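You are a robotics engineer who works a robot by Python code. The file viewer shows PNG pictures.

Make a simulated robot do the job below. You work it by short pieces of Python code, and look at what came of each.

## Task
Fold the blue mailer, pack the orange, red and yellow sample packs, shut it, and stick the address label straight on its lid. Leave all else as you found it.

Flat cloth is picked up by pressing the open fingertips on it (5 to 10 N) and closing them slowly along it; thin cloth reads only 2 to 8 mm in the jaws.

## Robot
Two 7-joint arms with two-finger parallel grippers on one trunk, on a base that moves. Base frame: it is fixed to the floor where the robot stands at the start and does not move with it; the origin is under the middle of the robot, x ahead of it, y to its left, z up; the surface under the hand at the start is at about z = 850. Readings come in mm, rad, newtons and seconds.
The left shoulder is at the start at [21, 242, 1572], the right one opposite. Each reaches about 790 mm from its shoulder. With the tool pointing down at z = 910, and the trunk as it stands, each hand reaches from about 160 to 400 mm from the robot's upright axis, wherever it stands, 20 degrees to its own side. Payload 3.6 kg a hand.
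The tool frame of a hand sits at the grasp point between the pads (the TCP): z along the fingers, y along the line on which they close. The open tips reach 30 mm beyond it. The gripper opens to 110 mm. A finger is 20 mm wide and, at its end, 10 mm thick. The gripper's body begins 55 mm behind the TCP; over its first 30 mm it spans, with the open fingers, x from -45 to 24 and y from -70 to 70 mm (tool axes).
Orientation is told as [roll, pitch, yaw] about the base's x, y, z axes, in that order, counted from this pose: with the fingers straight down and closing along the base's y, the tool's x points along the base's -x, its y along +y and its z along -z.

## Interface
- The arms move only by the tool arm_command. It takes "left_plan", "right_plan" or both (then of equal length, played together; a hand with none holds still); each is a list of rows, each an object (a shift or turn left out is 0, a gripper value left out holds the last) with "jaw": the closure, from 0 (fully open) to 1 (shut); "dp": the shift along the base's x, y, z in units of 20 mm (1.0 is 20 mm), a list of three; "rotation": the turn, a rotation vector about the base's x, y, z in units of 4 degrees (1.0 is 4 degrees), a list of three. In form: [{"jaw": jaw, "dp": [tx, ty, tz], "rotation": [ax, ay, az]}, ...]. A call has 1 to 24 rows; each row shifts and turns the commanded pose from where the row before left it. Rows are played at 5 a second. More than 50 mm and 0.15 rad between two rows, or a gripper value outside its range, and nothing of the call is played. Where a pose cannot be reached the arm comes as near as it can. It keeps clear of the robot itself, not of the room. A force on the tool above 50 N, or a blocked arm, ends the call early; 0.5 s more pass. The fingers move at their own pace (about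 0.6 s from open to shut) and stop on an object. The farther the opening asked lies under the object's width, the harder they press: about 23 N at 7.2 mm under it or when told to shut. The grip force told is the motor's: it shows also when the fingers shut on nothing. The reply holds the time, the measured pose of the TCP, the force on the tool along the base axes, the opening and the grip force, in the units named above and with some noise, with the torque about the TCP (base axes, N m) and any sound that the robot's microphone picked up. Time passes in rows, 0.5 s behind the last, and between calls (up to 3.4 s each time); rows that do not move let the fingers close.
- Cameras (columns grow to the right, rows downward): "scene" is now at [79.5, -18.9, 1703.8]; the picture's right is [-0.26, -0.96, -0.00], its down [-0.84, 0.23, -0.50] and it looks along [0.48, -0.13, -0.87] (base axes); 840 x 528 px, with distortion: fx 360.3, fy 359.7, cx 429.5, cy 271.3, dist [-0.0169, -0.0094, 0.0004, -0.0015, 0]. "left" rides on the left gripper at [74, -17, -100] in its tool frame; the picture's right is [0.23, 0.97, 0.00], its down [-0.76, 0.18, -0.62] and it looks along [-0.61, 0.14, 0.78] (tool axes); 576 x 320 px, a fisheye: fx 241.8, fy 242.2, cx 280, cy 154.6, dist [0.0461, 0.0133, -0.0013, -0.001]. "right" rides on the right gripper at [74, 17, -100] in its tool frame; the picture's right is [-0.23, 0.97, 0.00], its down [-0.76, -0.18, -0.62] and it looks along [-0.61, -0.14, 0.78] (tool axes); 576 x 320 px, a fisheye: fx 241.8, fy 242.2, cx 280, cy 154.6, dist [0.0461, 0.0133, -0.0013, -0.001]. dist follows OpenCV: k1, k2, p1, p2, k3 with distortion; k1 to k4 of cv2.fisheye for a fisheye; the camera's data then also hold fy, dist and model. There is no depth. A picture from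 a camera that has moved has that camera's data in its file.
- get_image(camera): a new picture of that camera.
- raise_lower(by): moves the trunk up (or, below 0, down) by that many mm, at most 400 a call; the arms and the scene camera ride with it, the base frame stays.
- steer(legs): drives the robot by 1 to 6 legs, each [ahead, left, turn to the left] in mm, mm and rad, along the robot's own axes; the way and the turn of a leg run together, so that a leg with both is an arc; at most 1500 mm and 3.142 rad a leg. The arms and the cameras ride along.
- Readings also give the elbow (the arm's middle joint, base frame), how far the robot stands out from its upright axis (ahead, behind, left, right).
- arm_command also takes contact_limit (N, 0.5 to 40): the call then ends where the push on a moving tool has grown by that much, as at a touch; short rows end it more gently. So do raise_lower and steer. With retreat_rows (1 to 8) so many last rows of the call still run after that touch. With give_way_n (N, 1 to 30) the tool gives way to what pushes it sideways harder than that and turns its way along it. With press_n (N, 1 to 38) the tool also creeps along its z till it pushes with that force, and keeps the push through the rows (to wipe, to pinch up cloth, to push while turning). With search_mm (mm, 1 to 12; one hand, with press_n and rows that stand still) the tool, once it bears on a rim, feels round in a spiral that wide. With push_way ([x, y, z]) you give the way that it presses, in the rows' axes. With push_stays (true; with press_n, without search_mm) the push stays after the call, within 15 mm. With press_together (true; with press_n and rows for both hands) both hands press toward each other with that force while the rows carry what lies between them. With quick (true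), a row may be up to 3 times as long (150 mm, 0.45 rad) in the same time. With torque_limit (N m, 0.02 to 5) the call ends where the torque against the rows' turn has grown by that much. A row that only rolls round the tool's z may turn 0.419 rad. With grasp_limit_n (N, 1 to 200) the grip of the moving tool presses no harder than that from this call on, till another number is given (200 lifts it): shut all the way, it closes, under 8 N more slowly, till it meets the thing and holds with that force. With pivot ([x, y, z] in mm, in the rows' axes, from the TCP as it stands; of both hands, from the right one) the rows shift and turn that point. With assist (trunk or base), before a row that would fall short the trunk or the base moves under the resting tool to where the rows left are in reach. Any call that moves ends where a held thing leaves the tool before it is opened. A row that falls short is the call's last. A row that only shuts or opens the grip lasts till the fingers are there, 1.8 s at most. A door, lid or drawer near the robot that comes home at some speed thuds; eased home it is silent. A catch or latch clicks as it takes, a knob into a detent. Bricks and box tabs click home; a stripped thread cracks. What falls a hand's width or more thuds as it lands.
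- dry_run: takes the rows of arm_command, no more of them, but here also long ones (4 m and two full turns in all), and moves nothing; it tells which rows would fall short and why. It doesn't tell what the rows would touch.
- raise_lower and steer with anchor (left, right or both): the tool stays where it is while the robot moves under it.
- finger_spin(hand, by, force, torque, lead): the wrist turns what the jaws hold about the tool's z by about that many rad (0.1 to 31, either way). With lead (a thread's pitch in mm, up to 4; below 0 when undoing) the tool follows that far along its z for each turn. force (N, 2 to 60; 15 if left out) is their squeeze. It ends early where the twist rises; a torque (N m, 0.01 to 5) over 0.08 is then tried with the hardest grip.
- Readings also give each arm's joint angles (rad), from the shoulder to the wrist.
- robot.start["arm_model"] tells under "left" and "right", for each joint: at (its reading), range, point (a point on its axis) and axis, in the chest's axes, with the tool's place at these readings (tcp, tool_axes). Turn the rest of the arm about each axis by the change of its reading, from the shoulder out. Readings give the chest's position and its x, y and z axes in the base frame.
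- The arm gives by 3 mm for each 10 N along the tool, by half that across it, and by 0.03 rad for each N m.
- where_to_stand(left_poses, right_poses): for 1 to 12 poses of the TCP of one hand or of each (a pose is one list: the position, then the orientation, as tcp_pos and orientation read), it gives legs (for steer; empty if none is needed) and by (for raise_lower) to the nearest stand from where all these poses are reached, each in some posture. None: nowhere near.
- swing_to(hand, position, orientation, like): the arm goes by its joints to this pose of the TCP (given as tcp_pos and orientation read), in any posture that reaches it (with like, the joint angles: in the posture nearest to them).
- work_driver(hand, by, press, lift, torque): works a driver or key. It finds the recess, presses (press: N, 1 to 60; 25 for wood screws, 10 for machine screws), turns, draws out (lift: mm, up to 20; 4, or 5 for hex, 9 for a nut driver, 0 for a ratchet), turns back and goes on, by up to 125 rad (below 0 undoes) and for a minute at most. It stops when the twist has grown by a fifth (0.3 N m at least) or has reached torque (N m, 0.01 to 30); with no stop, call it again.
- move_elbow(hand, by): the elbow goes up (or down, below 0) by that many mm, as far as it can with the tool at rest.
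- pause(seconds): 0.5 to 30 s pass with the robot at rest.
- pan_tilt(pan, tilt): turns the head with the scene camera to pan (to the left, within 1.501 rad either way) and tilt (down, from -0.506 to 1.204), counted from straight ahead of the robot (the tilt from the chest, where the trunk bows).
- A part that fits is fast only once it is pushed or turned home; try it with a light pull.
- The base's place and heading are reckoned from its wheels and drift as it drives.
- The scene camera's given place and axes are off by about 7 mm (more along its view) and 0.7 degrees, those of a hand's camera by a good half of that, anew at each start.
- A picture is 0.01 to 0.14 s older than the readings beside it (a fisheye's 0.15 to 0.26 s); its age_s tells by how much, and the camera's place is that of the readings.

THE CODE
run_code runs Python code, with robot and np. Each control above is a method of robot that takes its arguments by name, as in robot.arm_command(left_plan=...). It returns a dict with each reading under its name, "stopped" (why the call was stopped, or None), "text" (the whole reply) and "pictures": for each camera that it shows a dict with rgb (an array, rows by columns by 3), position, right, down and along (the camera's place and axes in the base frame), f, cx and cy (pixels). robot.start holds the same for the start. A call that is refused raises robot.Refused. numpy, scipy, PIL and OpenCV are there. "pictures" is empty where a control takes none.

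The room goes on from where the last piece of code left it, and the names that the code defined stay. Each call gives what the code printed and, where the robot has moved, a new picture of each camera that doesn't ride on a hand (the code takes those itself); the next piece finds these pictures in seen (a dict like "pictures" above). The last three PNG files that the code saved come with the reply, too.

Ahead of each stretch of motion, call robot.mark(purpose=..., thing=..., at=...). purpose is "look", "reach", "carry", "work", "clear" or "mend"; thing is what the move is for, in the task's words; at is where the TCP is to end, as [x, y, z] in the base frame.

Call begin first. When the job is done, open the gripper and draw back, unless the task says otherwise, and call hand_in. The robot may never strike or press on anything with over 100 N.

Request:
begin()

```text
The code runs in /workdir/runs/start0.
clock: 0.0
left_tcp_pos: [346.7, 33.3, 1079.4]
left_orientation: [0.0, -0.001, -0.001]
left_contact_force: [0.9, 0.0, 0.2]
left_moment: [-0.01, -0.01, -0.01]
left_opening: 110.0
left_finger_force: 0.1
left_joint angles: [0.202, -0.098, -0.585, 1.436, 0.712, -2.037, 1.276]
left_elbow: [106.8, 194.6, 1273.4]
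right_tcp_pos: [428.4, -375.8, 1123.4]
right_orientation: [0.001, 0.001, 0.0]
right_contact_force: [0.3, -0.1, 0.0]
right_moment: [-0.01, -0.01, -0.04]
right_opening: 110.3
right_finger_force: 0.0
right_joint angles: [0.726, 0.892, -1.119, 1.381, 1.541, -1.48, 0.873]
right_elbow: [173.7, -466.2, 1418.9]
trunk travel left (down, up): [-685.0, 78.0]
robot x, y, heading: [4.1, -1.6, 0.001]
stands out: [487.0, 270.0, 300.0, 540.0]
chest position: [0.8, -0.1, 1571.4]
chest axes: [[1.0, 0.0, -0.0019], [0.0, 1.0, 0.0002], [0.0019, -0.0002, 1.0]]
head pan, tilt: [-0.267, 1.047]
at 0 s; pictures: scene
```

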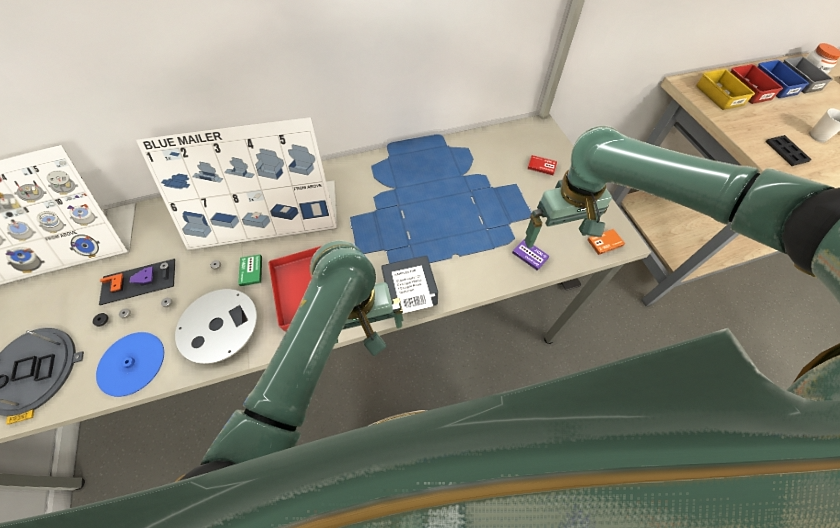

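```python
import os, cv2, json
from PIL import Image
print(os.getcwd())
print({k:(v if k not in('pictures','text') else None) for k,v in robot.start.items()})
def sv(name, rgb, s=1, crop=None):
    im=rgb
    if crop: im=im[crop[1]:crop[3],crop[0]:crop[2]]
    if s!=1: im=cv2.resize(im,None,fx=s,fy=s,interpolation=cv2.INTER_CUBIC)
    Image.fromarray(im).save(name)
r=robot.get_image(camera="scene"); print(r.keys()); 
S0=r['pictures']['scene']; print({k:v for k,v in S0.items() if k!='rgb'})
L0=robot.get_image(camera="left")['pictures']['left']; print({k:v for k,v in L0.items() if k!='rgb'})
R0=robot.get_image(camera="right")['pictures']['right']; print({k:v for k,v in R0.items() if k!='rgb'})
sv('a.png',S0['rgb'],5,(125,105,355,260))
sv('l.png',L0['rgb'],2); sv('r.png',R0['rgb'],2)
```

```text
/workdir/runs/start0
{'stopped': None, 'text': None, 'clock': 0.0, 'left_tcp_pos': [346.7, 33.3, 1079.4], 'left_orientation': [0.0, -0.001, -0.001], 'left_contact_force': [0.9, 0.0, 0.2], 'left_moment': [-0.01, -0.01, -0.01], 'left_opening': 110.0, 'left_finger_force': 0.1, 'left_joint angles': [0.202, -0.098, -0.585, 1.436, 0.712, -2.037, 1.276], 'left_elbow': [106.8, 194.6, 1273.4], 'right_tcp_pos': [428.4, -375.8, 1123.4], 'right_orientation': [0.001, 0.001, 0.0], 'right_contact_force': [0.3, -0.1, 0.0], 'right_moment': [-0.01, -0.01, -0.04], 'right_opening': 110.3, 'right_finger_force': 0.0, 'right_joint angles': [0.726, 0.892, -1.119, 1.381, 1.541, -1.48, 0.873], 'right_elbow': [173.7, -466.2, 1418.9], 'trunk travel left (down, up)': [-685.0, 78.0], 'robot x, y, heading': [4.1, -1.6, 0.001], 'stands out': [487.0, 270.0, 300.0, 540.0], 'chest position': [0.8, -0.1, 1571.4], 'chest axes': [[1.0, 0.0, -0.0019], [0.0, 1.0, 0.0002], [0.0019, -0.0002, 1.0]], 'head pan, tilt': [-0.267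, 1.047], 'pictures': None, 'arm_model': {'left': {'at': [0.20263, -0.09774, -0.58521, 1.43606, 0.71192, -2.03593, 1.27549], 'range': [[-1.15192, 2.96706], [-0.40143, 2.56563], [-2.56563, 2.56563], [0.03491, 2.51327], [-2.86234, 2.86234], [-2.86234, 2.86234], [-3.00197, 3.00197]], 'point': [[19.5, 174.0, 0.2], [19.5, 242.0, 0.2], [38.3, 232.8, -91.0], [105.6, 195.5, -297.5], [184.3, 143.4, -318.4], [345.9, 34.1, -301.2], [346.0, 34.1, -356.2]], 'axis': [[0.0, -1.0, 0.0002], [0.9795, 0.0, 0.2015], [-0.2005, 0.0978, 0.9748], [-0.5574, -0.8297, -0.0314], [-0.8253, 0.5578, -0.0879], [-0.8294, -0.2519, 0.4986], [-0.0019, 0.0002, 1.0]], 'slides': [False, False, False, False, False, False, False], 'tcp': [346.2, 34.1, -491.2], 'tool_axes': [[-1.0, 0.0001, -0.0019], [0.0001, 1.0, -0.0002], [0.0019, -0.0002, -1.0]]}, 'right': {'at': [0.72623, 0.89117, -1.11823, 1.38108, 1.54182, -1.48021, 0.87336], 'range': [[-1.15192, 2.96706], [-0.40143, 2.56563], [-2.56563, 2.56563], [0.03491, 2.51327], [-2.86234, 2.86234], [-2.86234, 2.86234], [-3.00197, 3.00197]], 'point': [[19.5, -173.4, 0.3], [19.5, -241.4, 0.3], [58.6, -314.2, -43.7], [172.8, -467.6, -153.0], [259.3, -455.4, -194.4], [427.0, -375.4, -256.4], [427.1, -375.5, -311.4]], 'axis': [[0.0, -1.0, 0.0002], [-0.7475, -0.0001, -0.6643], [0.4175, -0.7779, -0.4697], [0.4462, -0.2747, 0.8517], [0.8561, 0.4084, -0.3168], [0.6651, -0.5561, -0.4983], [0.0019, -0.001, -1.0]], 'slides': [False, False, False, False, False, False, False], 'tcp': [427.4, -375.6, -446.4], 'tool_axes': [[-1.0, -0.0008, -0.0019], [-0.0008, 1.0, -0.001], [0.0019, -0.001, -1.0]]}}}
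dict_keys(['stopped', 'text', 'taken', 'pictures'])
{'position': array([  79.5,  -18.9, 1703.8]), 'right': array([-2.635e-01, -9.647e-01, -1.000e-04]), 'down': array([-0.8356,  0.2283, -0.4998]), 'along': array([ 0.4821, -0.1316, -0.8662]), 'f': 360.3, 'cx': 429.5, 'cy': 271.3, 'fy': 359.7, 'dist': array([-0.0169, -0.0094,  0.0004, -0.0015,  0.    ]), 'model': 'radial', 'age_s': 0.126}
{'position': array([ 272.6,   16.2, 1179. ]), 'right': array([-2.264e-01,  9.741e-01,  6.000e-04]), 'down': array([0.7626, 0.1769, 0.6222]), 'along': array([ 0.6059,  0.1414, -0.7829]), 'f': 241.8, 'cx': 280.0, 'cy': 154.6, 'fy': 242.2, 'dist': array([ 0.0461,  0.0133, -0.0013, -0.001 ]), 'model': 'fisheye', 'age_s': 0.232}
{'position': array([ 355.1, -358.6, 1224. ]), 'right': array([ 2.249e-01,  9.743e-01, -6.000e-04]), 'down': array([ 0.7624, -0.1757,  0.6227]), 'along': array([ 0.6067, -0.1405, -0.7824]), 'f': 241.8, 'cx': 280.0, 'cy': 154.6, 'fy': 242.2, 'dist': array([ 0.0461,  0.0133, -0.0013, -0.001 ]), 'model': 'fisheye', 'age_s': 0.174}
at 0 s; pictures: a.png, l.png, r.png
```

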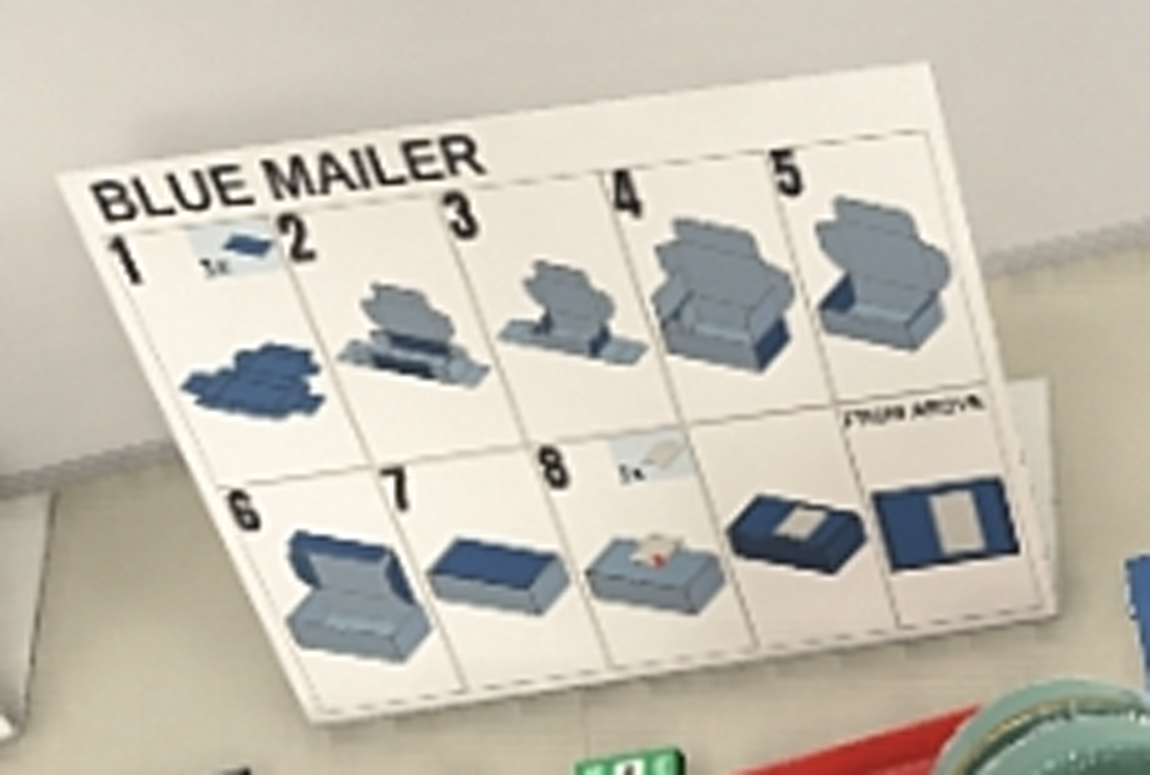

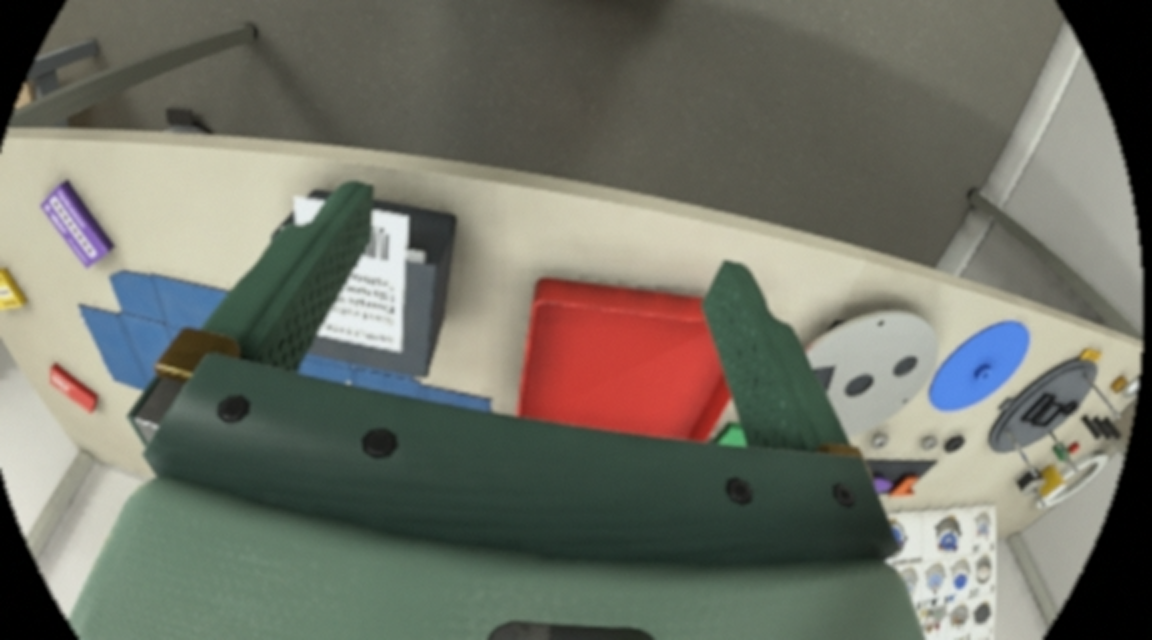

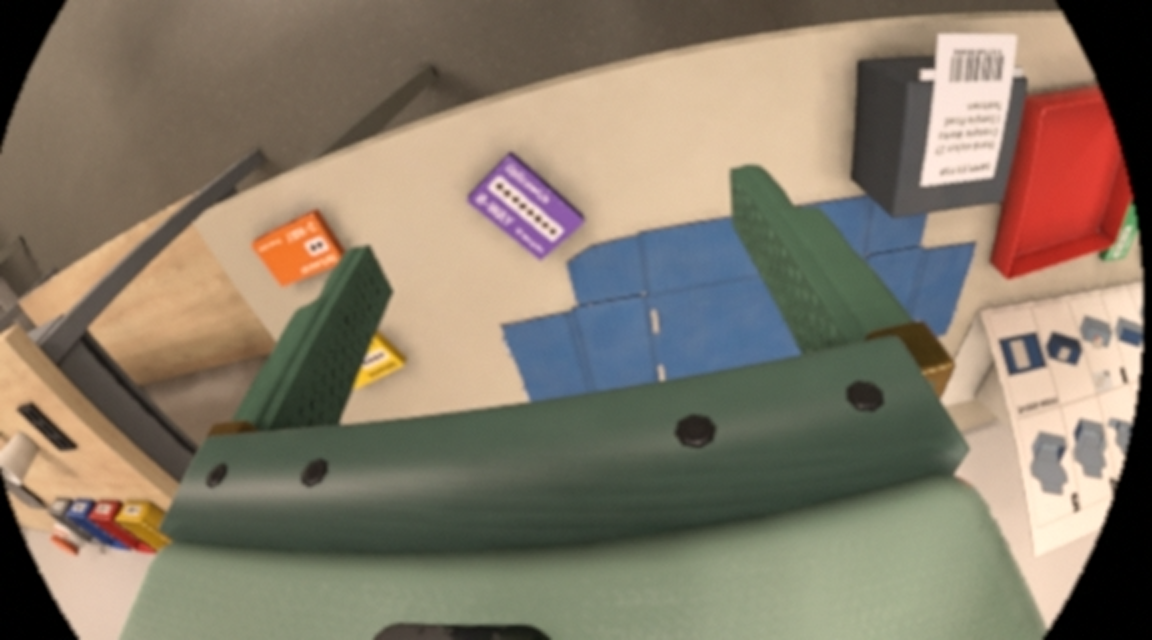

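```python
def proj(c,P):
    P=np.atleast_2d(np.array(P,float))-c['position']
    X=P@c['right'];Y=P@c['down'];Z=P@c['along']
    d=c['dist']
    if c['model']=='fisheye':
        r=np.hypot(X,Y); th=np.arctan2(r,Z)
        td=th*(1+d[0]*th**2+d[1]*th**4+d[2]*th**6+d[3]*th**8)
        s=td/np.maximum(r,1e-9); x=X*s;y=Y*s
    else:
        a=X/Z;b=Y/Z;r2=a*a+b*b;k=1+d[0]*r2+d[1]*r2**2+d[4]*r2**3
        x=a*k+2*d[2]*a*b+d[3]*(r2+2*a*a); y=b*k+d[2]*(r2+2*b*b)+2*d[3]*a*b
    return np.stack([c['cx']+c['f']*x,c['cy']+c['fy']*y],-1)
def ray(c,uv):
    K=np.array([[c['f'],0,c['cx']],[0,c['fy'],c['cy']],[0,0,1.]])
    p=np.array(uv,float).reshape(-1,1,2)
    if c['model']=='fisheye':
        x=(p[:,0,0]-c['cx'])/c['f'];y=(p[:,0,1]-c['cy'])/c['fy'];td=np.hypot(x,y);th=td.copy();d=c['dist']
        for i in range(20):
            f=th*(1+d[0]*th**2+d[1]*th**4+d[2]*th**6+d[3]*th**8)-td
            th-=f/(1+3*d[0]*th**2+5*d[1]*th**4+7*d[2]*th**6+9*d[3]*th**8)
        v=np.stack([np.sin(th)*x/td,np.sin(th)*y/td,np.cos(th)],-1)
    else:
        q=cv2.undistortPoints(p,K,np.array(c['dist'])).reshape(-1,2); v=np.c_[q,np.ones(len(q))]
    w=v@np.array([c['right'],c['down'],c['along']]); return w/np.linalg.norm(w,axis=1,keepdims=True)
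def bp(c,uv,z=850):
    w=ray(c,uv); t=(z-c['position'][2])/w[:,2]; return c['position']+w*t[:,None]
def ortho(c,x0,x1,y0,y1,z=850,s=2,grid=50,name=None):
    # picture: up = +x, left=+y
    xs=np.arange(x1,x0,-1/s); ys=np.arange(y1,y0,-1/s)
    XX,YY=np.meshgrid(xs,ys,indexing='ij')
    uv=proj(c,np.stack([XX.ravel(),YY.ravel(),np.full(XX.size,z)],-1)).reshape(*XX.shape,2).astype(np.float32)
    im=cv2.remap(c['rgb'],uv[...,0],uv[...,1],cv2.INTER_CUBIC).copy()
    if grid:
        for x in range(int(np.ceil(x0/grid))*grid,int(x1),grid):
            r=int((x1-x)*s); cv2.line(im,(0,r),(14,r),(255,0,0),1); cv2.putText(im,str(x),(16,r+4),0,0.4,(255,0,0),1)
            for y in range(int(np.ceil(y0/grid))*grid,int(y1),grid):
                cv2.drawMarker(im,(int((y1-y)*s),r),(255,255,0),cv2.MARKER_CROSS,5,1)
        for y in range(int(np.ceil(y0/grid))*grid,int(y1),grid):
            cc=int((y1-y)*s); cv2.line(im,(cc,0),(cc,10),(255,0,0),1); cv2.putText(im,str(y),(cc-14,22),0,0.4,(255,0,0),1)
    if name: Image.fromarray(im).save(name)
    return im
ortho(S0,300,950,-700,200,s=1.6,name='a.png')
ortho(R0,300,950,-700,200,s=1.6,name='b.png')
sv('c.png',S0['rgb'],5,(335,120,640,325))
```

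```text
at 0 s; pictures: a.png, b.png, c.png
```

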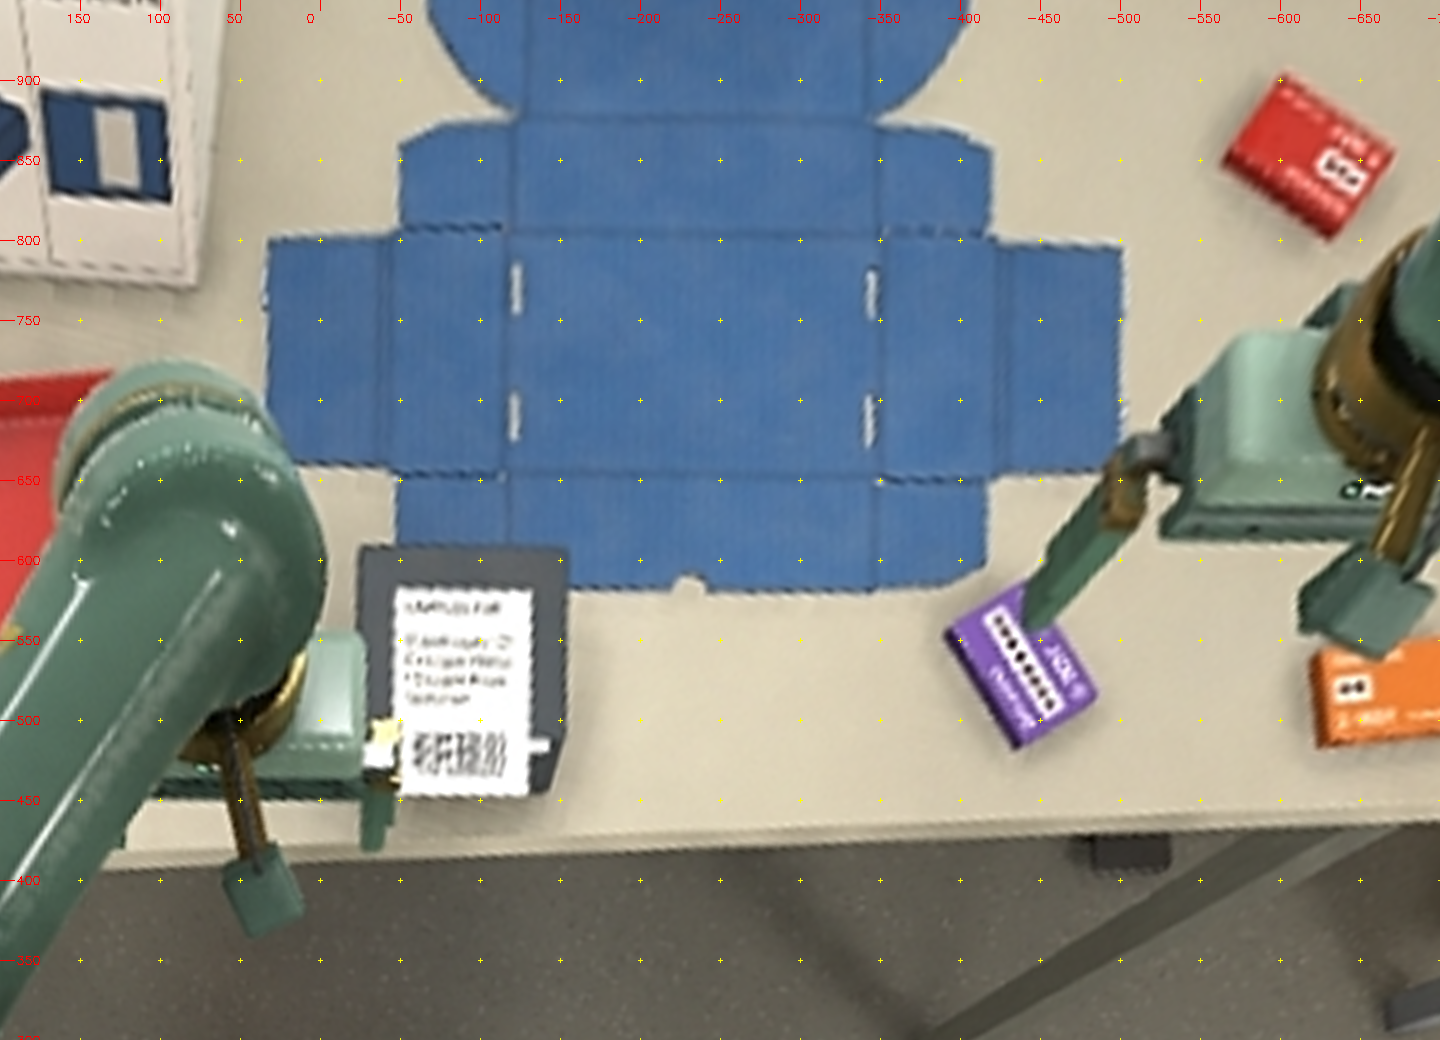

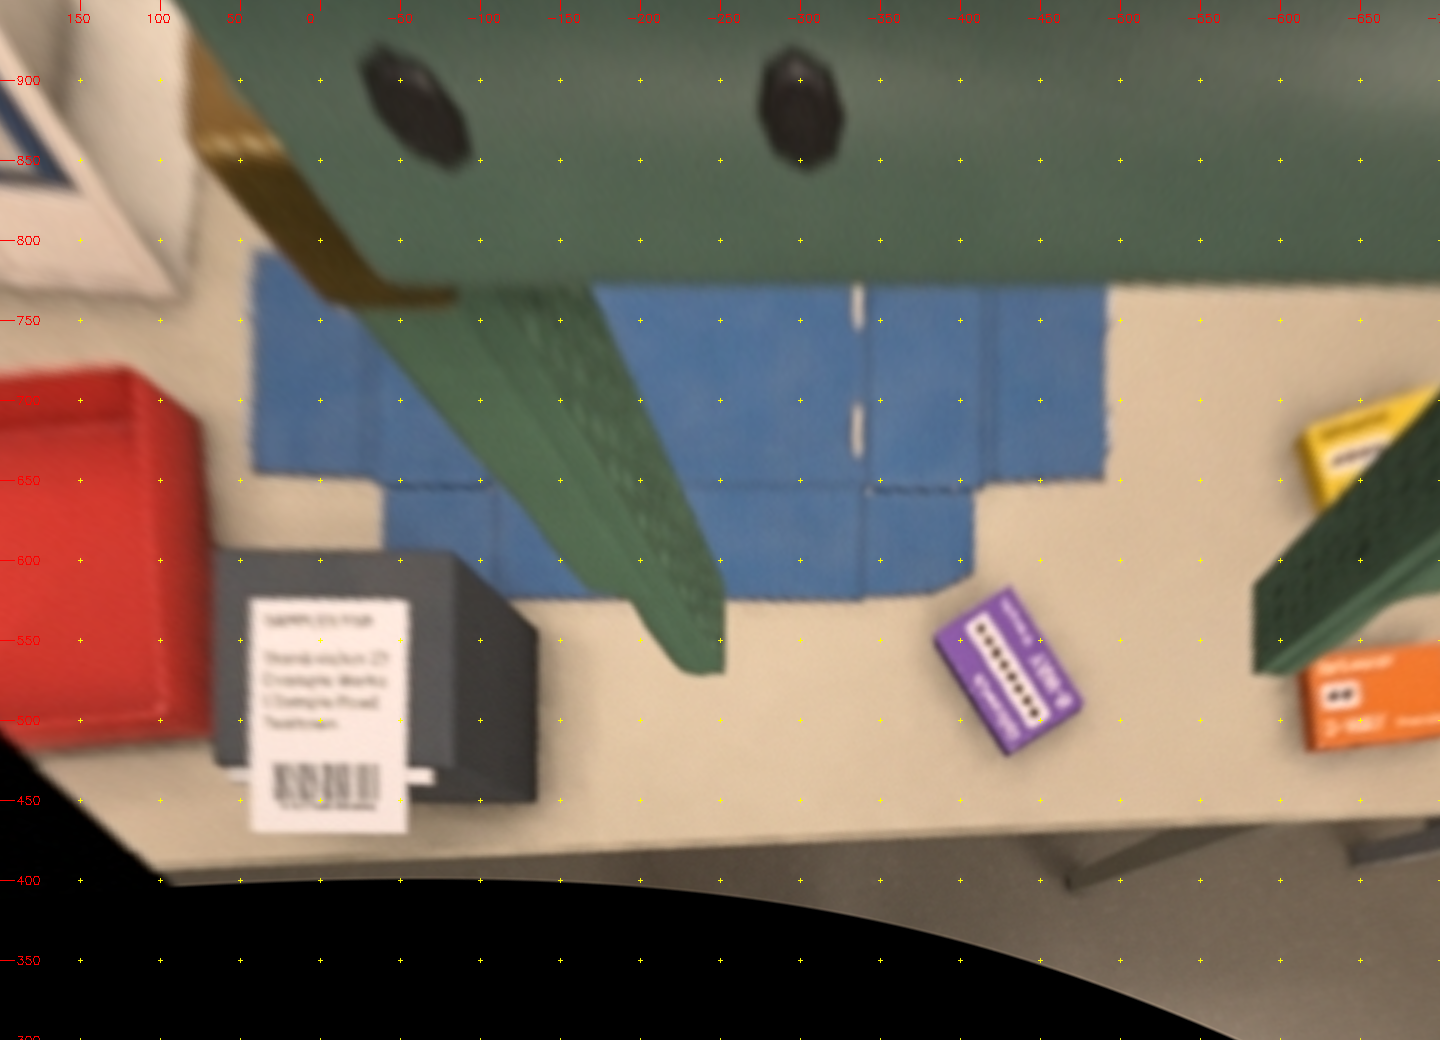

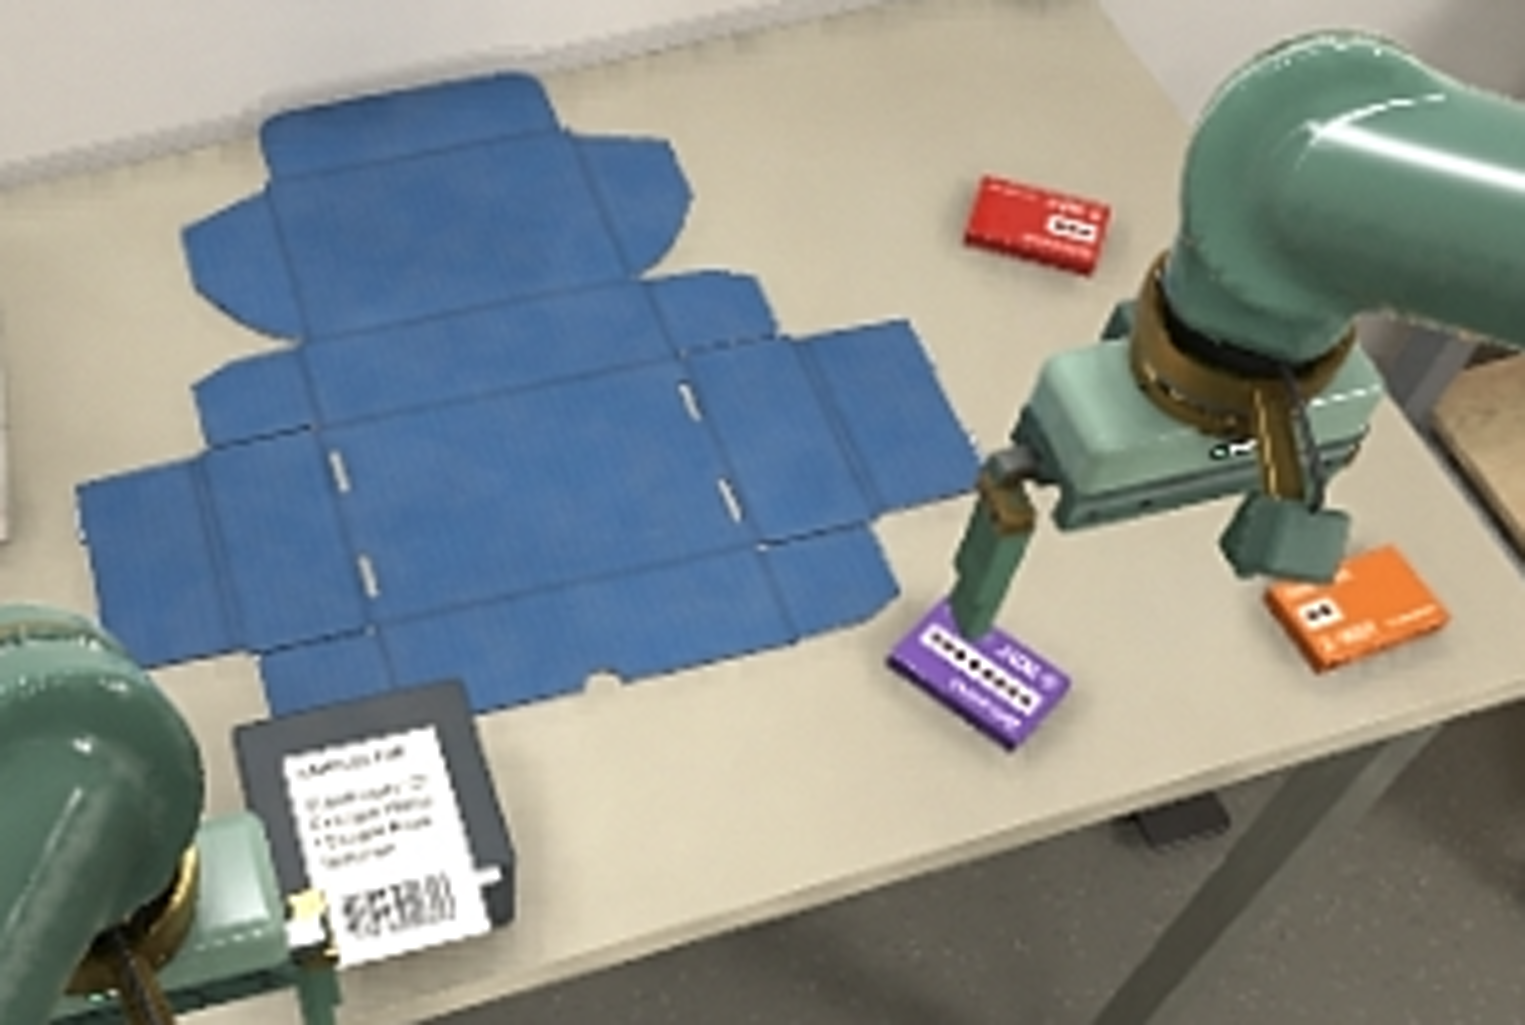

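```python
def snap(cam,n=1):
    ps=[robot.get_image(camera=cam)['pictures'][cam] for i in range(n)]
    c=dict(ps[-1]); c['rgb']=np.clip(np.mean([p['rgb'].astype(float) for p in ps],0),0,255).round().astype(np.uint8); return c
S0=snap('scene',6); R0=snap('right',6); L0=snap('left',6)
ortho(S0,550,1200,-600,150,s=1.8,name='a.png')
im=S0['rgb']
H=cv2.getPerspectiveTransform(np.float32([[136,139.5],[311.5,117.5],[328,227],[187,249.5]]),np.float32([[0,0],[1400,0],[1400,900],[0,900]]))
w=cv2.warpPerspective(im,H,(1400,900),flags=cv2.INTER_LANCZOS4); Image.fromarray(w).save('b.png')
print(robot.where_to_stand(left_poses=[[730,-200,882,0,0,0],[730,50,882,0,0,0],[850,-60,882,0,0,0],[570,-200,882,0,0,0]],right_poses=[[730,-260,882,0,0,0],[730,-510,882,0,0,0],[850,-420,882,0,0,0],[570,-260,882,0,0,0]]))
```

```text
{'stopped': None, 'text': 'legs: [[300.0, -150.0, 0.0]]\nby: -300.0', 'legs': [[300.0, -150.0, 0.0]], 'by': -300.0, 'pictures': {}}
at 0 s; pictures: scene, a.png, b.png
```

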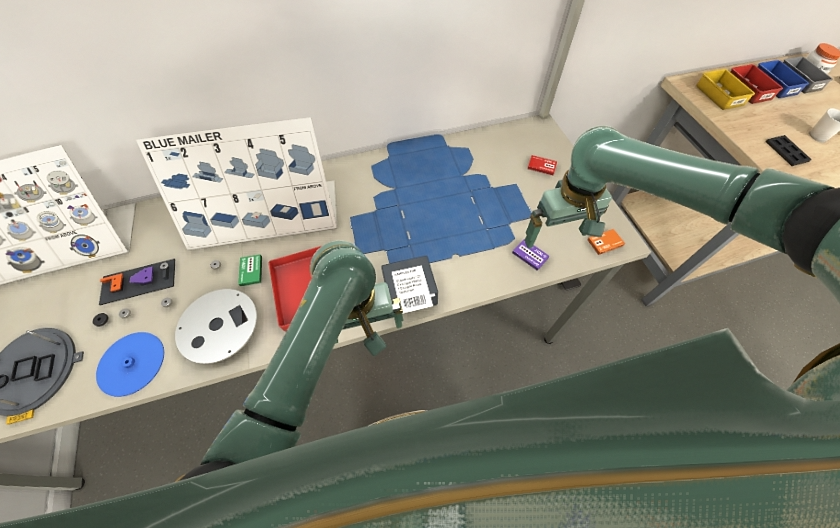

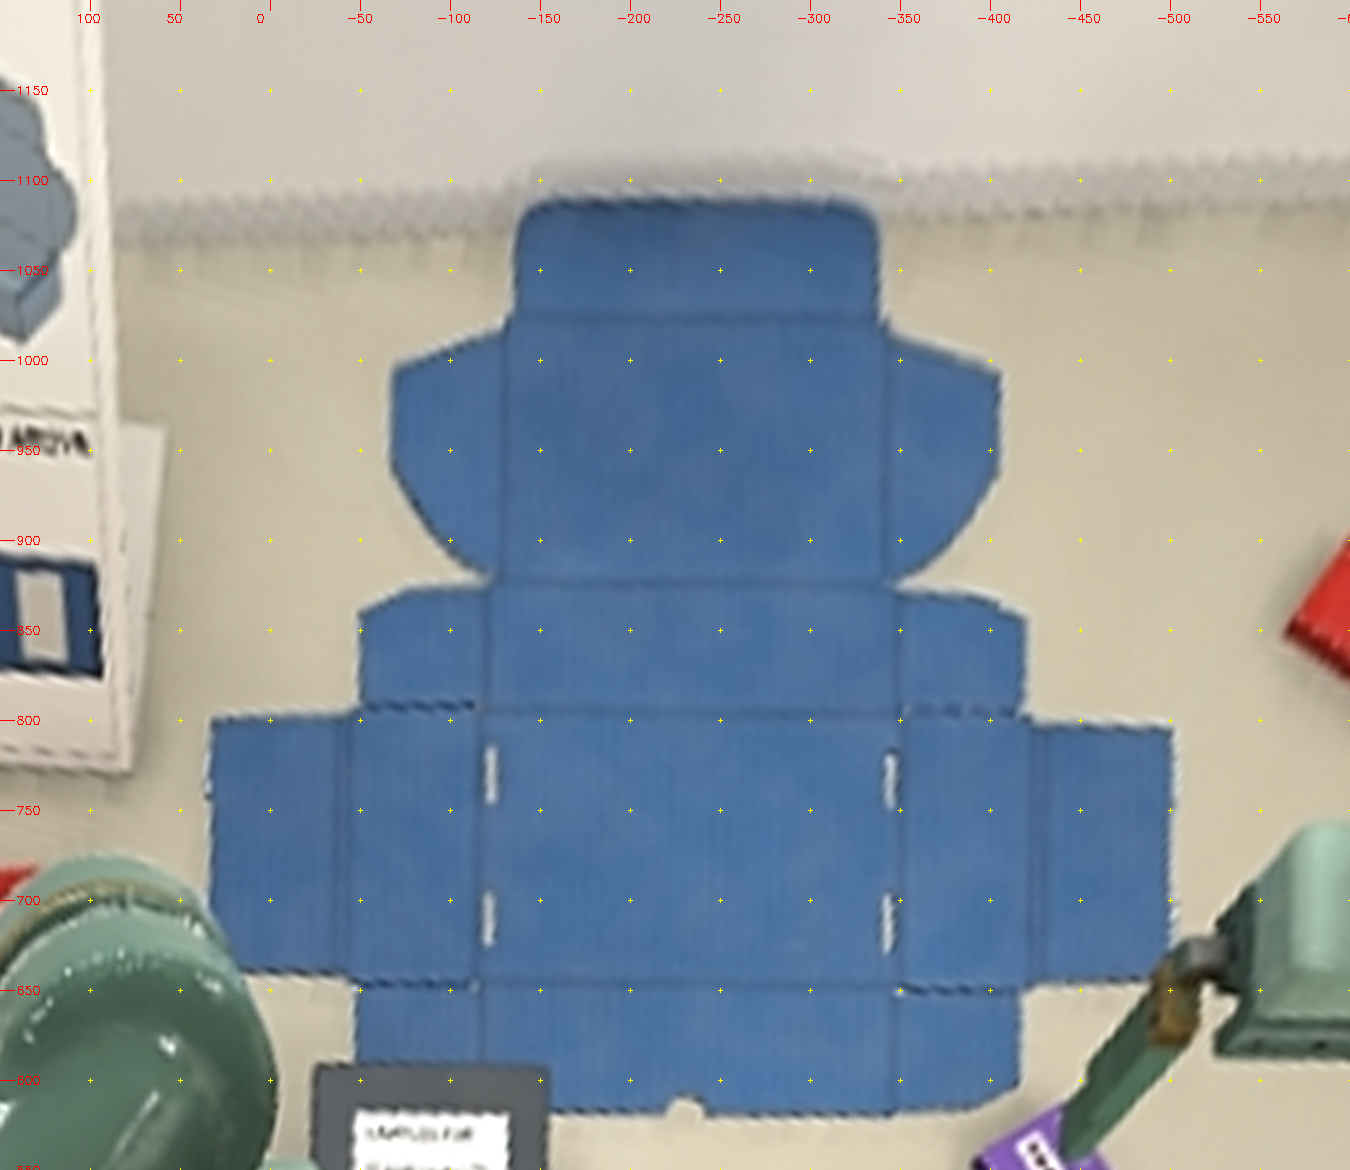

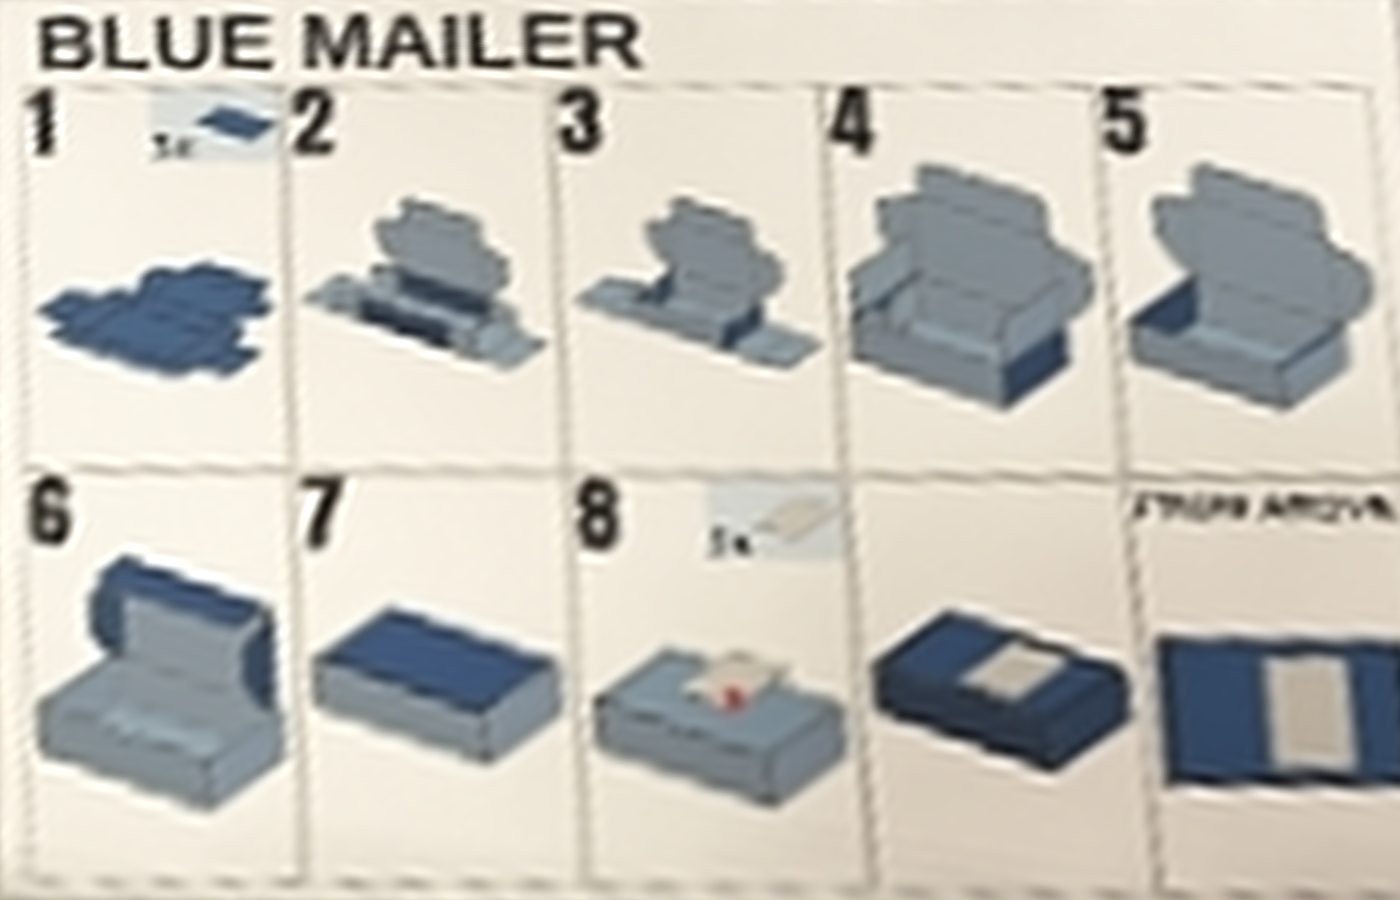

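```python
for x in [600,700,800,850,900,950,1000,1050,1100,1200]:
    r=robot.where_to_stand(left_poses=[[x,-150,882,0,0,0]],right_poses=[[x,-310,882,0,0,0]])
    print(x,r['text'].replace('\n',' '))
print(robot.dry_run(right_plan=[{"dp":[5,0,-10]}])['text'])
print(robot.start['text'])
```

```text
600 legs: [[150.0, -150.0, 0.0]] by: -400.0
700 legs: [[225.0, -150.0, 0.0]] by: -400.0
800 legs: [[300.0, -300.0, 0.0]] by: -400.0
850 legs: [[300.0, -300.0, 0.0]] by: -400.0
900 legs: None by: None
950 legs: None by: None
1000 legs: None by: None
1050 legs: None by: None
1100 legs: None by: None
1200 legs: None by: None
right hand would fall short: row 1 (row 1: the arm is stretched; short by 105.0 mm and 0.0 rad; the last pose is in reach with the trunk moved by -250.0 mm; with assist the robot looks for a place from which the rows are in reach)
clock: 0.0
left_tcp_pos: [346.7, 33.3, 1079.4]
left_orientation: [0.0, -0.001, -0.001]
left_contact_force: [0.9, 0.0, 0.2]
left_moment: [-0.01, -0.01, -0.01]
left_opening: 110.0
left_finger_force: 0.1
left_joint angles: [0.202, -0.098, -0.585, 1.436, 0.712, -2.037, 1.276]
left_elbow: [106.8, 194.6, 1273.4]
right_tcp_pos: [428.4, -375.8, 1123.4]
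right_orientation: [0.001, 0.001, 0.0]
right_contact_force: [0.3, -0.1, 0.0]
right_moment: [-0.01, -0.01, -0.04]
right_opening: 110.3
right_finger_force: 0.0
right_joint angles: [0.726, 0.892, -1.119, 1.381, 1.541, -1.48, 0.873]
right_elbow: [173.7, -466.2, 1418.9]
trunk travel left (down, up): [-685.0, 78.0]
robot x, y, heading: [4.1, -1.6, 0.001]
stands out: [487.0, 270.0, 300.0, 540.0]
chest position: [0.8, -0.1, 1571.4]
chest axes: [[1.0, 0.0, -0.0019], [0.0, 1.0, 0.0002], [0.0019, -0.0002, 1.0]]
head pan, tilt: [-0.267, 1.047]
at 0 s; pictures: scene
```

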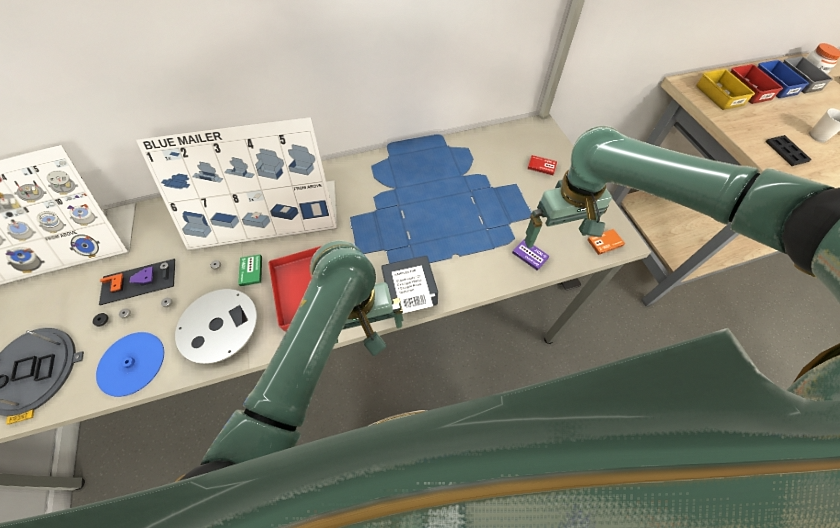

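```python
for p in [[-600,200,1000,0,0,0],[-900,200,1000,0,0,0],[300,900,1000,0,0,0],[300,1200,1000,0,0,0],[700,1000,900,0,0,0],[800,700,900,0,0,0],[900,300,1200,0,0,0],[1000,200,1200,0,-1.2,0],[1100,200,1300,0,-1.5,0],[1150,200,1500,0,-1.5,0]]:
    r=robot.where_to_stand(left_poses=[p])
    print(p,r['text'].replace('\n',' '))
from scipy.spatial.transform import Rotation as Ro
AM=robot.start['arm_model']
def fk(hand,q,chest=None):
    m=AM[hand]; R=np.eye(3); t=np.zeros(3); pts=[]
    for i in range(7):
        p=np.array(m['point'][i]); a=np.array(m['axis'][i]); pts.append(R@p+t)
        Ri=Ro.from_rotvec(a/np.linalg.norm(a)*(q[i]-m['at'][i])).as_matrix()
        t=t+R@(p-Ri@p); R=R@Ri
    tcp=R@np.array(m['tcp'])+t; A=R@np.array(m['tool_axes']).T
    pts=np.array(pts)
    if chest is not None:
        cp,cR=chest; tcp=cR@tcp+cp; A=cR@A; pts=pts@cR.T+cp
    return tcp,A,pts
for h in ['left','right']:
    t,A,p=fk(h,np.zeros(7)); print(h,t.round(),A.round(2),p.round(),sep='\n')
```

```text
[-600, 200, 1000, 0, 0, 0] legs: [[-225.0, 0.0, 0.0]] by: -200.0
[-900, 200, 1000, 0, 0, 0] legs: [[-525.0, 75.0, 0.0]] by: -200.0
[300, 900, 1000, 0, 0, 0] legs: [[150.0, 300.0, 0.0]] by: -100.0
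[300, 1200, 1000, 0, 0, 0] legs: [[150.0, 525.0, 0.0]] by: -200.0
[700, 1000, 900, 0, 0, 0] legs: [[300.0, 525.0, 0.0]] by: -300.0
[800, 700, 900, 0, 0, 0] legs: [[300.0, 300.0, 0.0]] by: -400.0
[900, 300, 1200, 0, 0, 0] legs: [[300.0, 0.0, 0.0], [0.0, 0.0, -0.524]] by: -100.0
[1000, 200, 1200, 0, -1.2, 0] legs: [[300.0, 0.0, 0.0]] by: -300.0
[1100, 200, 1300, 0, -1.5, 0] legs: [[300.0, 0.0, 0.0], [0.0, 0.0, -0.524]] by: -200.0
[1150, 200, 1500, 0, -1.5, 0] legs: [[300.0, 0.0, 0.0], [0.0, 0.0, -1.047]] by: 0.0
left
[  20.  242. -790.]
[[-1.  0.  0.]
 [ 0.  1. -0.]
 [-0. -0. -1.]]
[[  20.  174.    0.]
 [  20.  242.    0.]
 [  20.  242.  -93.]
 [  49.  242. -312.]
 [  20.  242. -404.]
 [  20.  242. -600.]
 [  20.  242. -655.]]
right
[  20. -241. -790.]
[[-1.  0.  0.]
 [ 0.  1. -0.]
 [-0. -0. -1.]]
[[  20. -173.    0.]
 [  19. -241.    0.]
 [  20. -241.  -93.]
 [  49. -241. -312.]
 [  19. -241. -404.]
 [  20. -241. -600.]
 [  20. -241. -655.]]
at 0 s; pictures: scene
```

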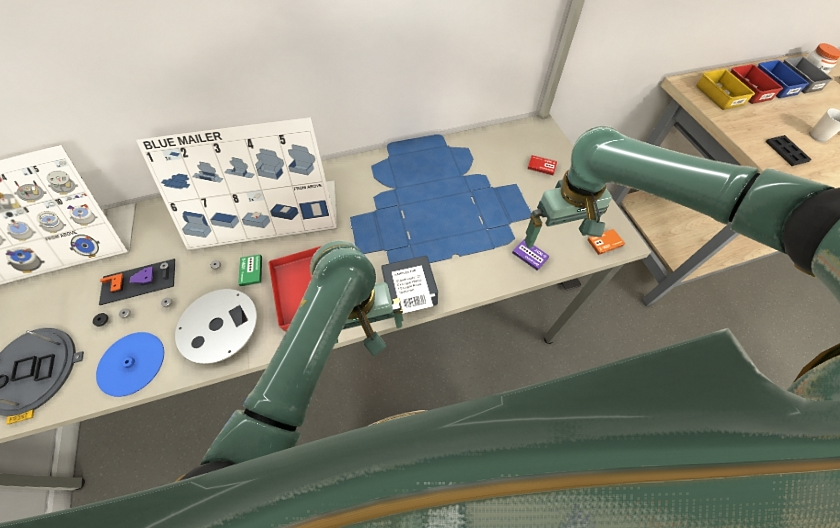

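```python
def tool_R(rpy):
    return Ro.from_euler('xyz',rpy).as_matrix()@np.diag([-1.,1,-1])
def plane_view(c,O,U,V,u0,u1,v0,v1,s,grid=10):
    us=np.arange(u0,u1,1/s); vs=np.arange(v0,v1,1/s); UU,VV=np.meshgrid(us,vs)
    P=O+UU.reshape(-1,1)*U+VV.reshape(-1,1)*V
    uv=proj(c,P).reshape(*UU.shape,2).astype(np.float32)
    im=cv2.remap(c['rgb'],uv[...,0],uv[...,1],cv2.INTER_CUBIC).copy()
    for u in range(int(np.ceil(u0/grid))*grid,int(u1),grid):
        cv2.putText(im,str(u),(int((u-u0)*s)-8,12),0,0.4,(255,0,0),1)
        for v in range(int(np.ceil(v0/grid))*grid,int(v1),grid):
            cv2.drawMarker(im,(int((u-u0)*s),int((v-v0)*s)),(255,255,0),cv2.MARKER_CROSS,5,1)
    for v in range(int(np.ceil(v0/grid))*grid,int(v1),grid): cv2.putText(im,str(v),(2,int((v-v0)*s)+4),0,0.4,(255,0,0),1)
    return im
st=robot.start
A=tool_R(st['right_orientation']); T=np.array(st['right_tcp_pos'])
g=lambda im:(255*(im/255.)**0.6).astype(np.uint8)
a=plane_view(R0,T+A[:,0]*10,A[:,1],A[:,2],-95,95,-60,50,7)
Image.fromarray(g(a)).save('a.png')
b=plane_view(R0,T+A[:,1]*-55,A[:,0],A[:,2],-30,40,-60,50,7)
A=tool_R(st['left_orientation']); T=np.array(st['left_tcp_pos'])
b2=plane_view(L0,T+A[:,1]*55,A[:,0],A[:,2],-30,40,-60,50,7)
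Image.fromarray(g(np.hstack([b,b2]))).save('b.png')
a=plane_view(L0,T+A[:,0]*10,A[:,1],A[:,2],-95,95,-60,50,7)
Image.fromarray(g(a)).save('c.png')
def tri(obs):
    M=np.zeros((3,3)); b=np.zeros(3)
    for c,uv in obs:
        w=ray(c,[uv])[0]; Pm=np.eye(3)-np.outer(w,w); M+=Pm; b+=Pm@c['position']
    X=np.linalg.solve(M,b); return X.round(1),[np.round(proj(c,X)[0]-uv,1).tolist() for c,uv in obs]
print(tri([(R0,(921/2,185/2)),(S0,(335+435/5,120+728/5))]))
print(tri([(R0,(994/2,176/2)),(S0,(335+283/5,120+757/5)),(L0,(402/2,351/2))]))
print(tri([(R0,(937/2,34/2)),(S0,(335+492/5,120+930/5)),(L0,(294/2,198/2))]))
print(tri([(R0,(1017/2,35/2)),(L0,(409/2,214/2))]))
```

```text
(array([ 526.1, -121.9,  935.5]), [[0.1, 1.0], [0.1, 0.6]])
(array([529.1, -43.7, 932.6]), [[-0.3, 1.3], [-0.5, 1.6], [-1.1, 0.9]])
(array([ 416.5, -118.4,  929.5]), [[0.0, 1.5], [-0.8, 0.4], [-1.6, -1.4]])
(array([415.4, -41.6, 930. ]), [[0.1, 0.2], [-0.0, -0.3]])
at 0 s; pictures: a.png, b.png, c.png
```

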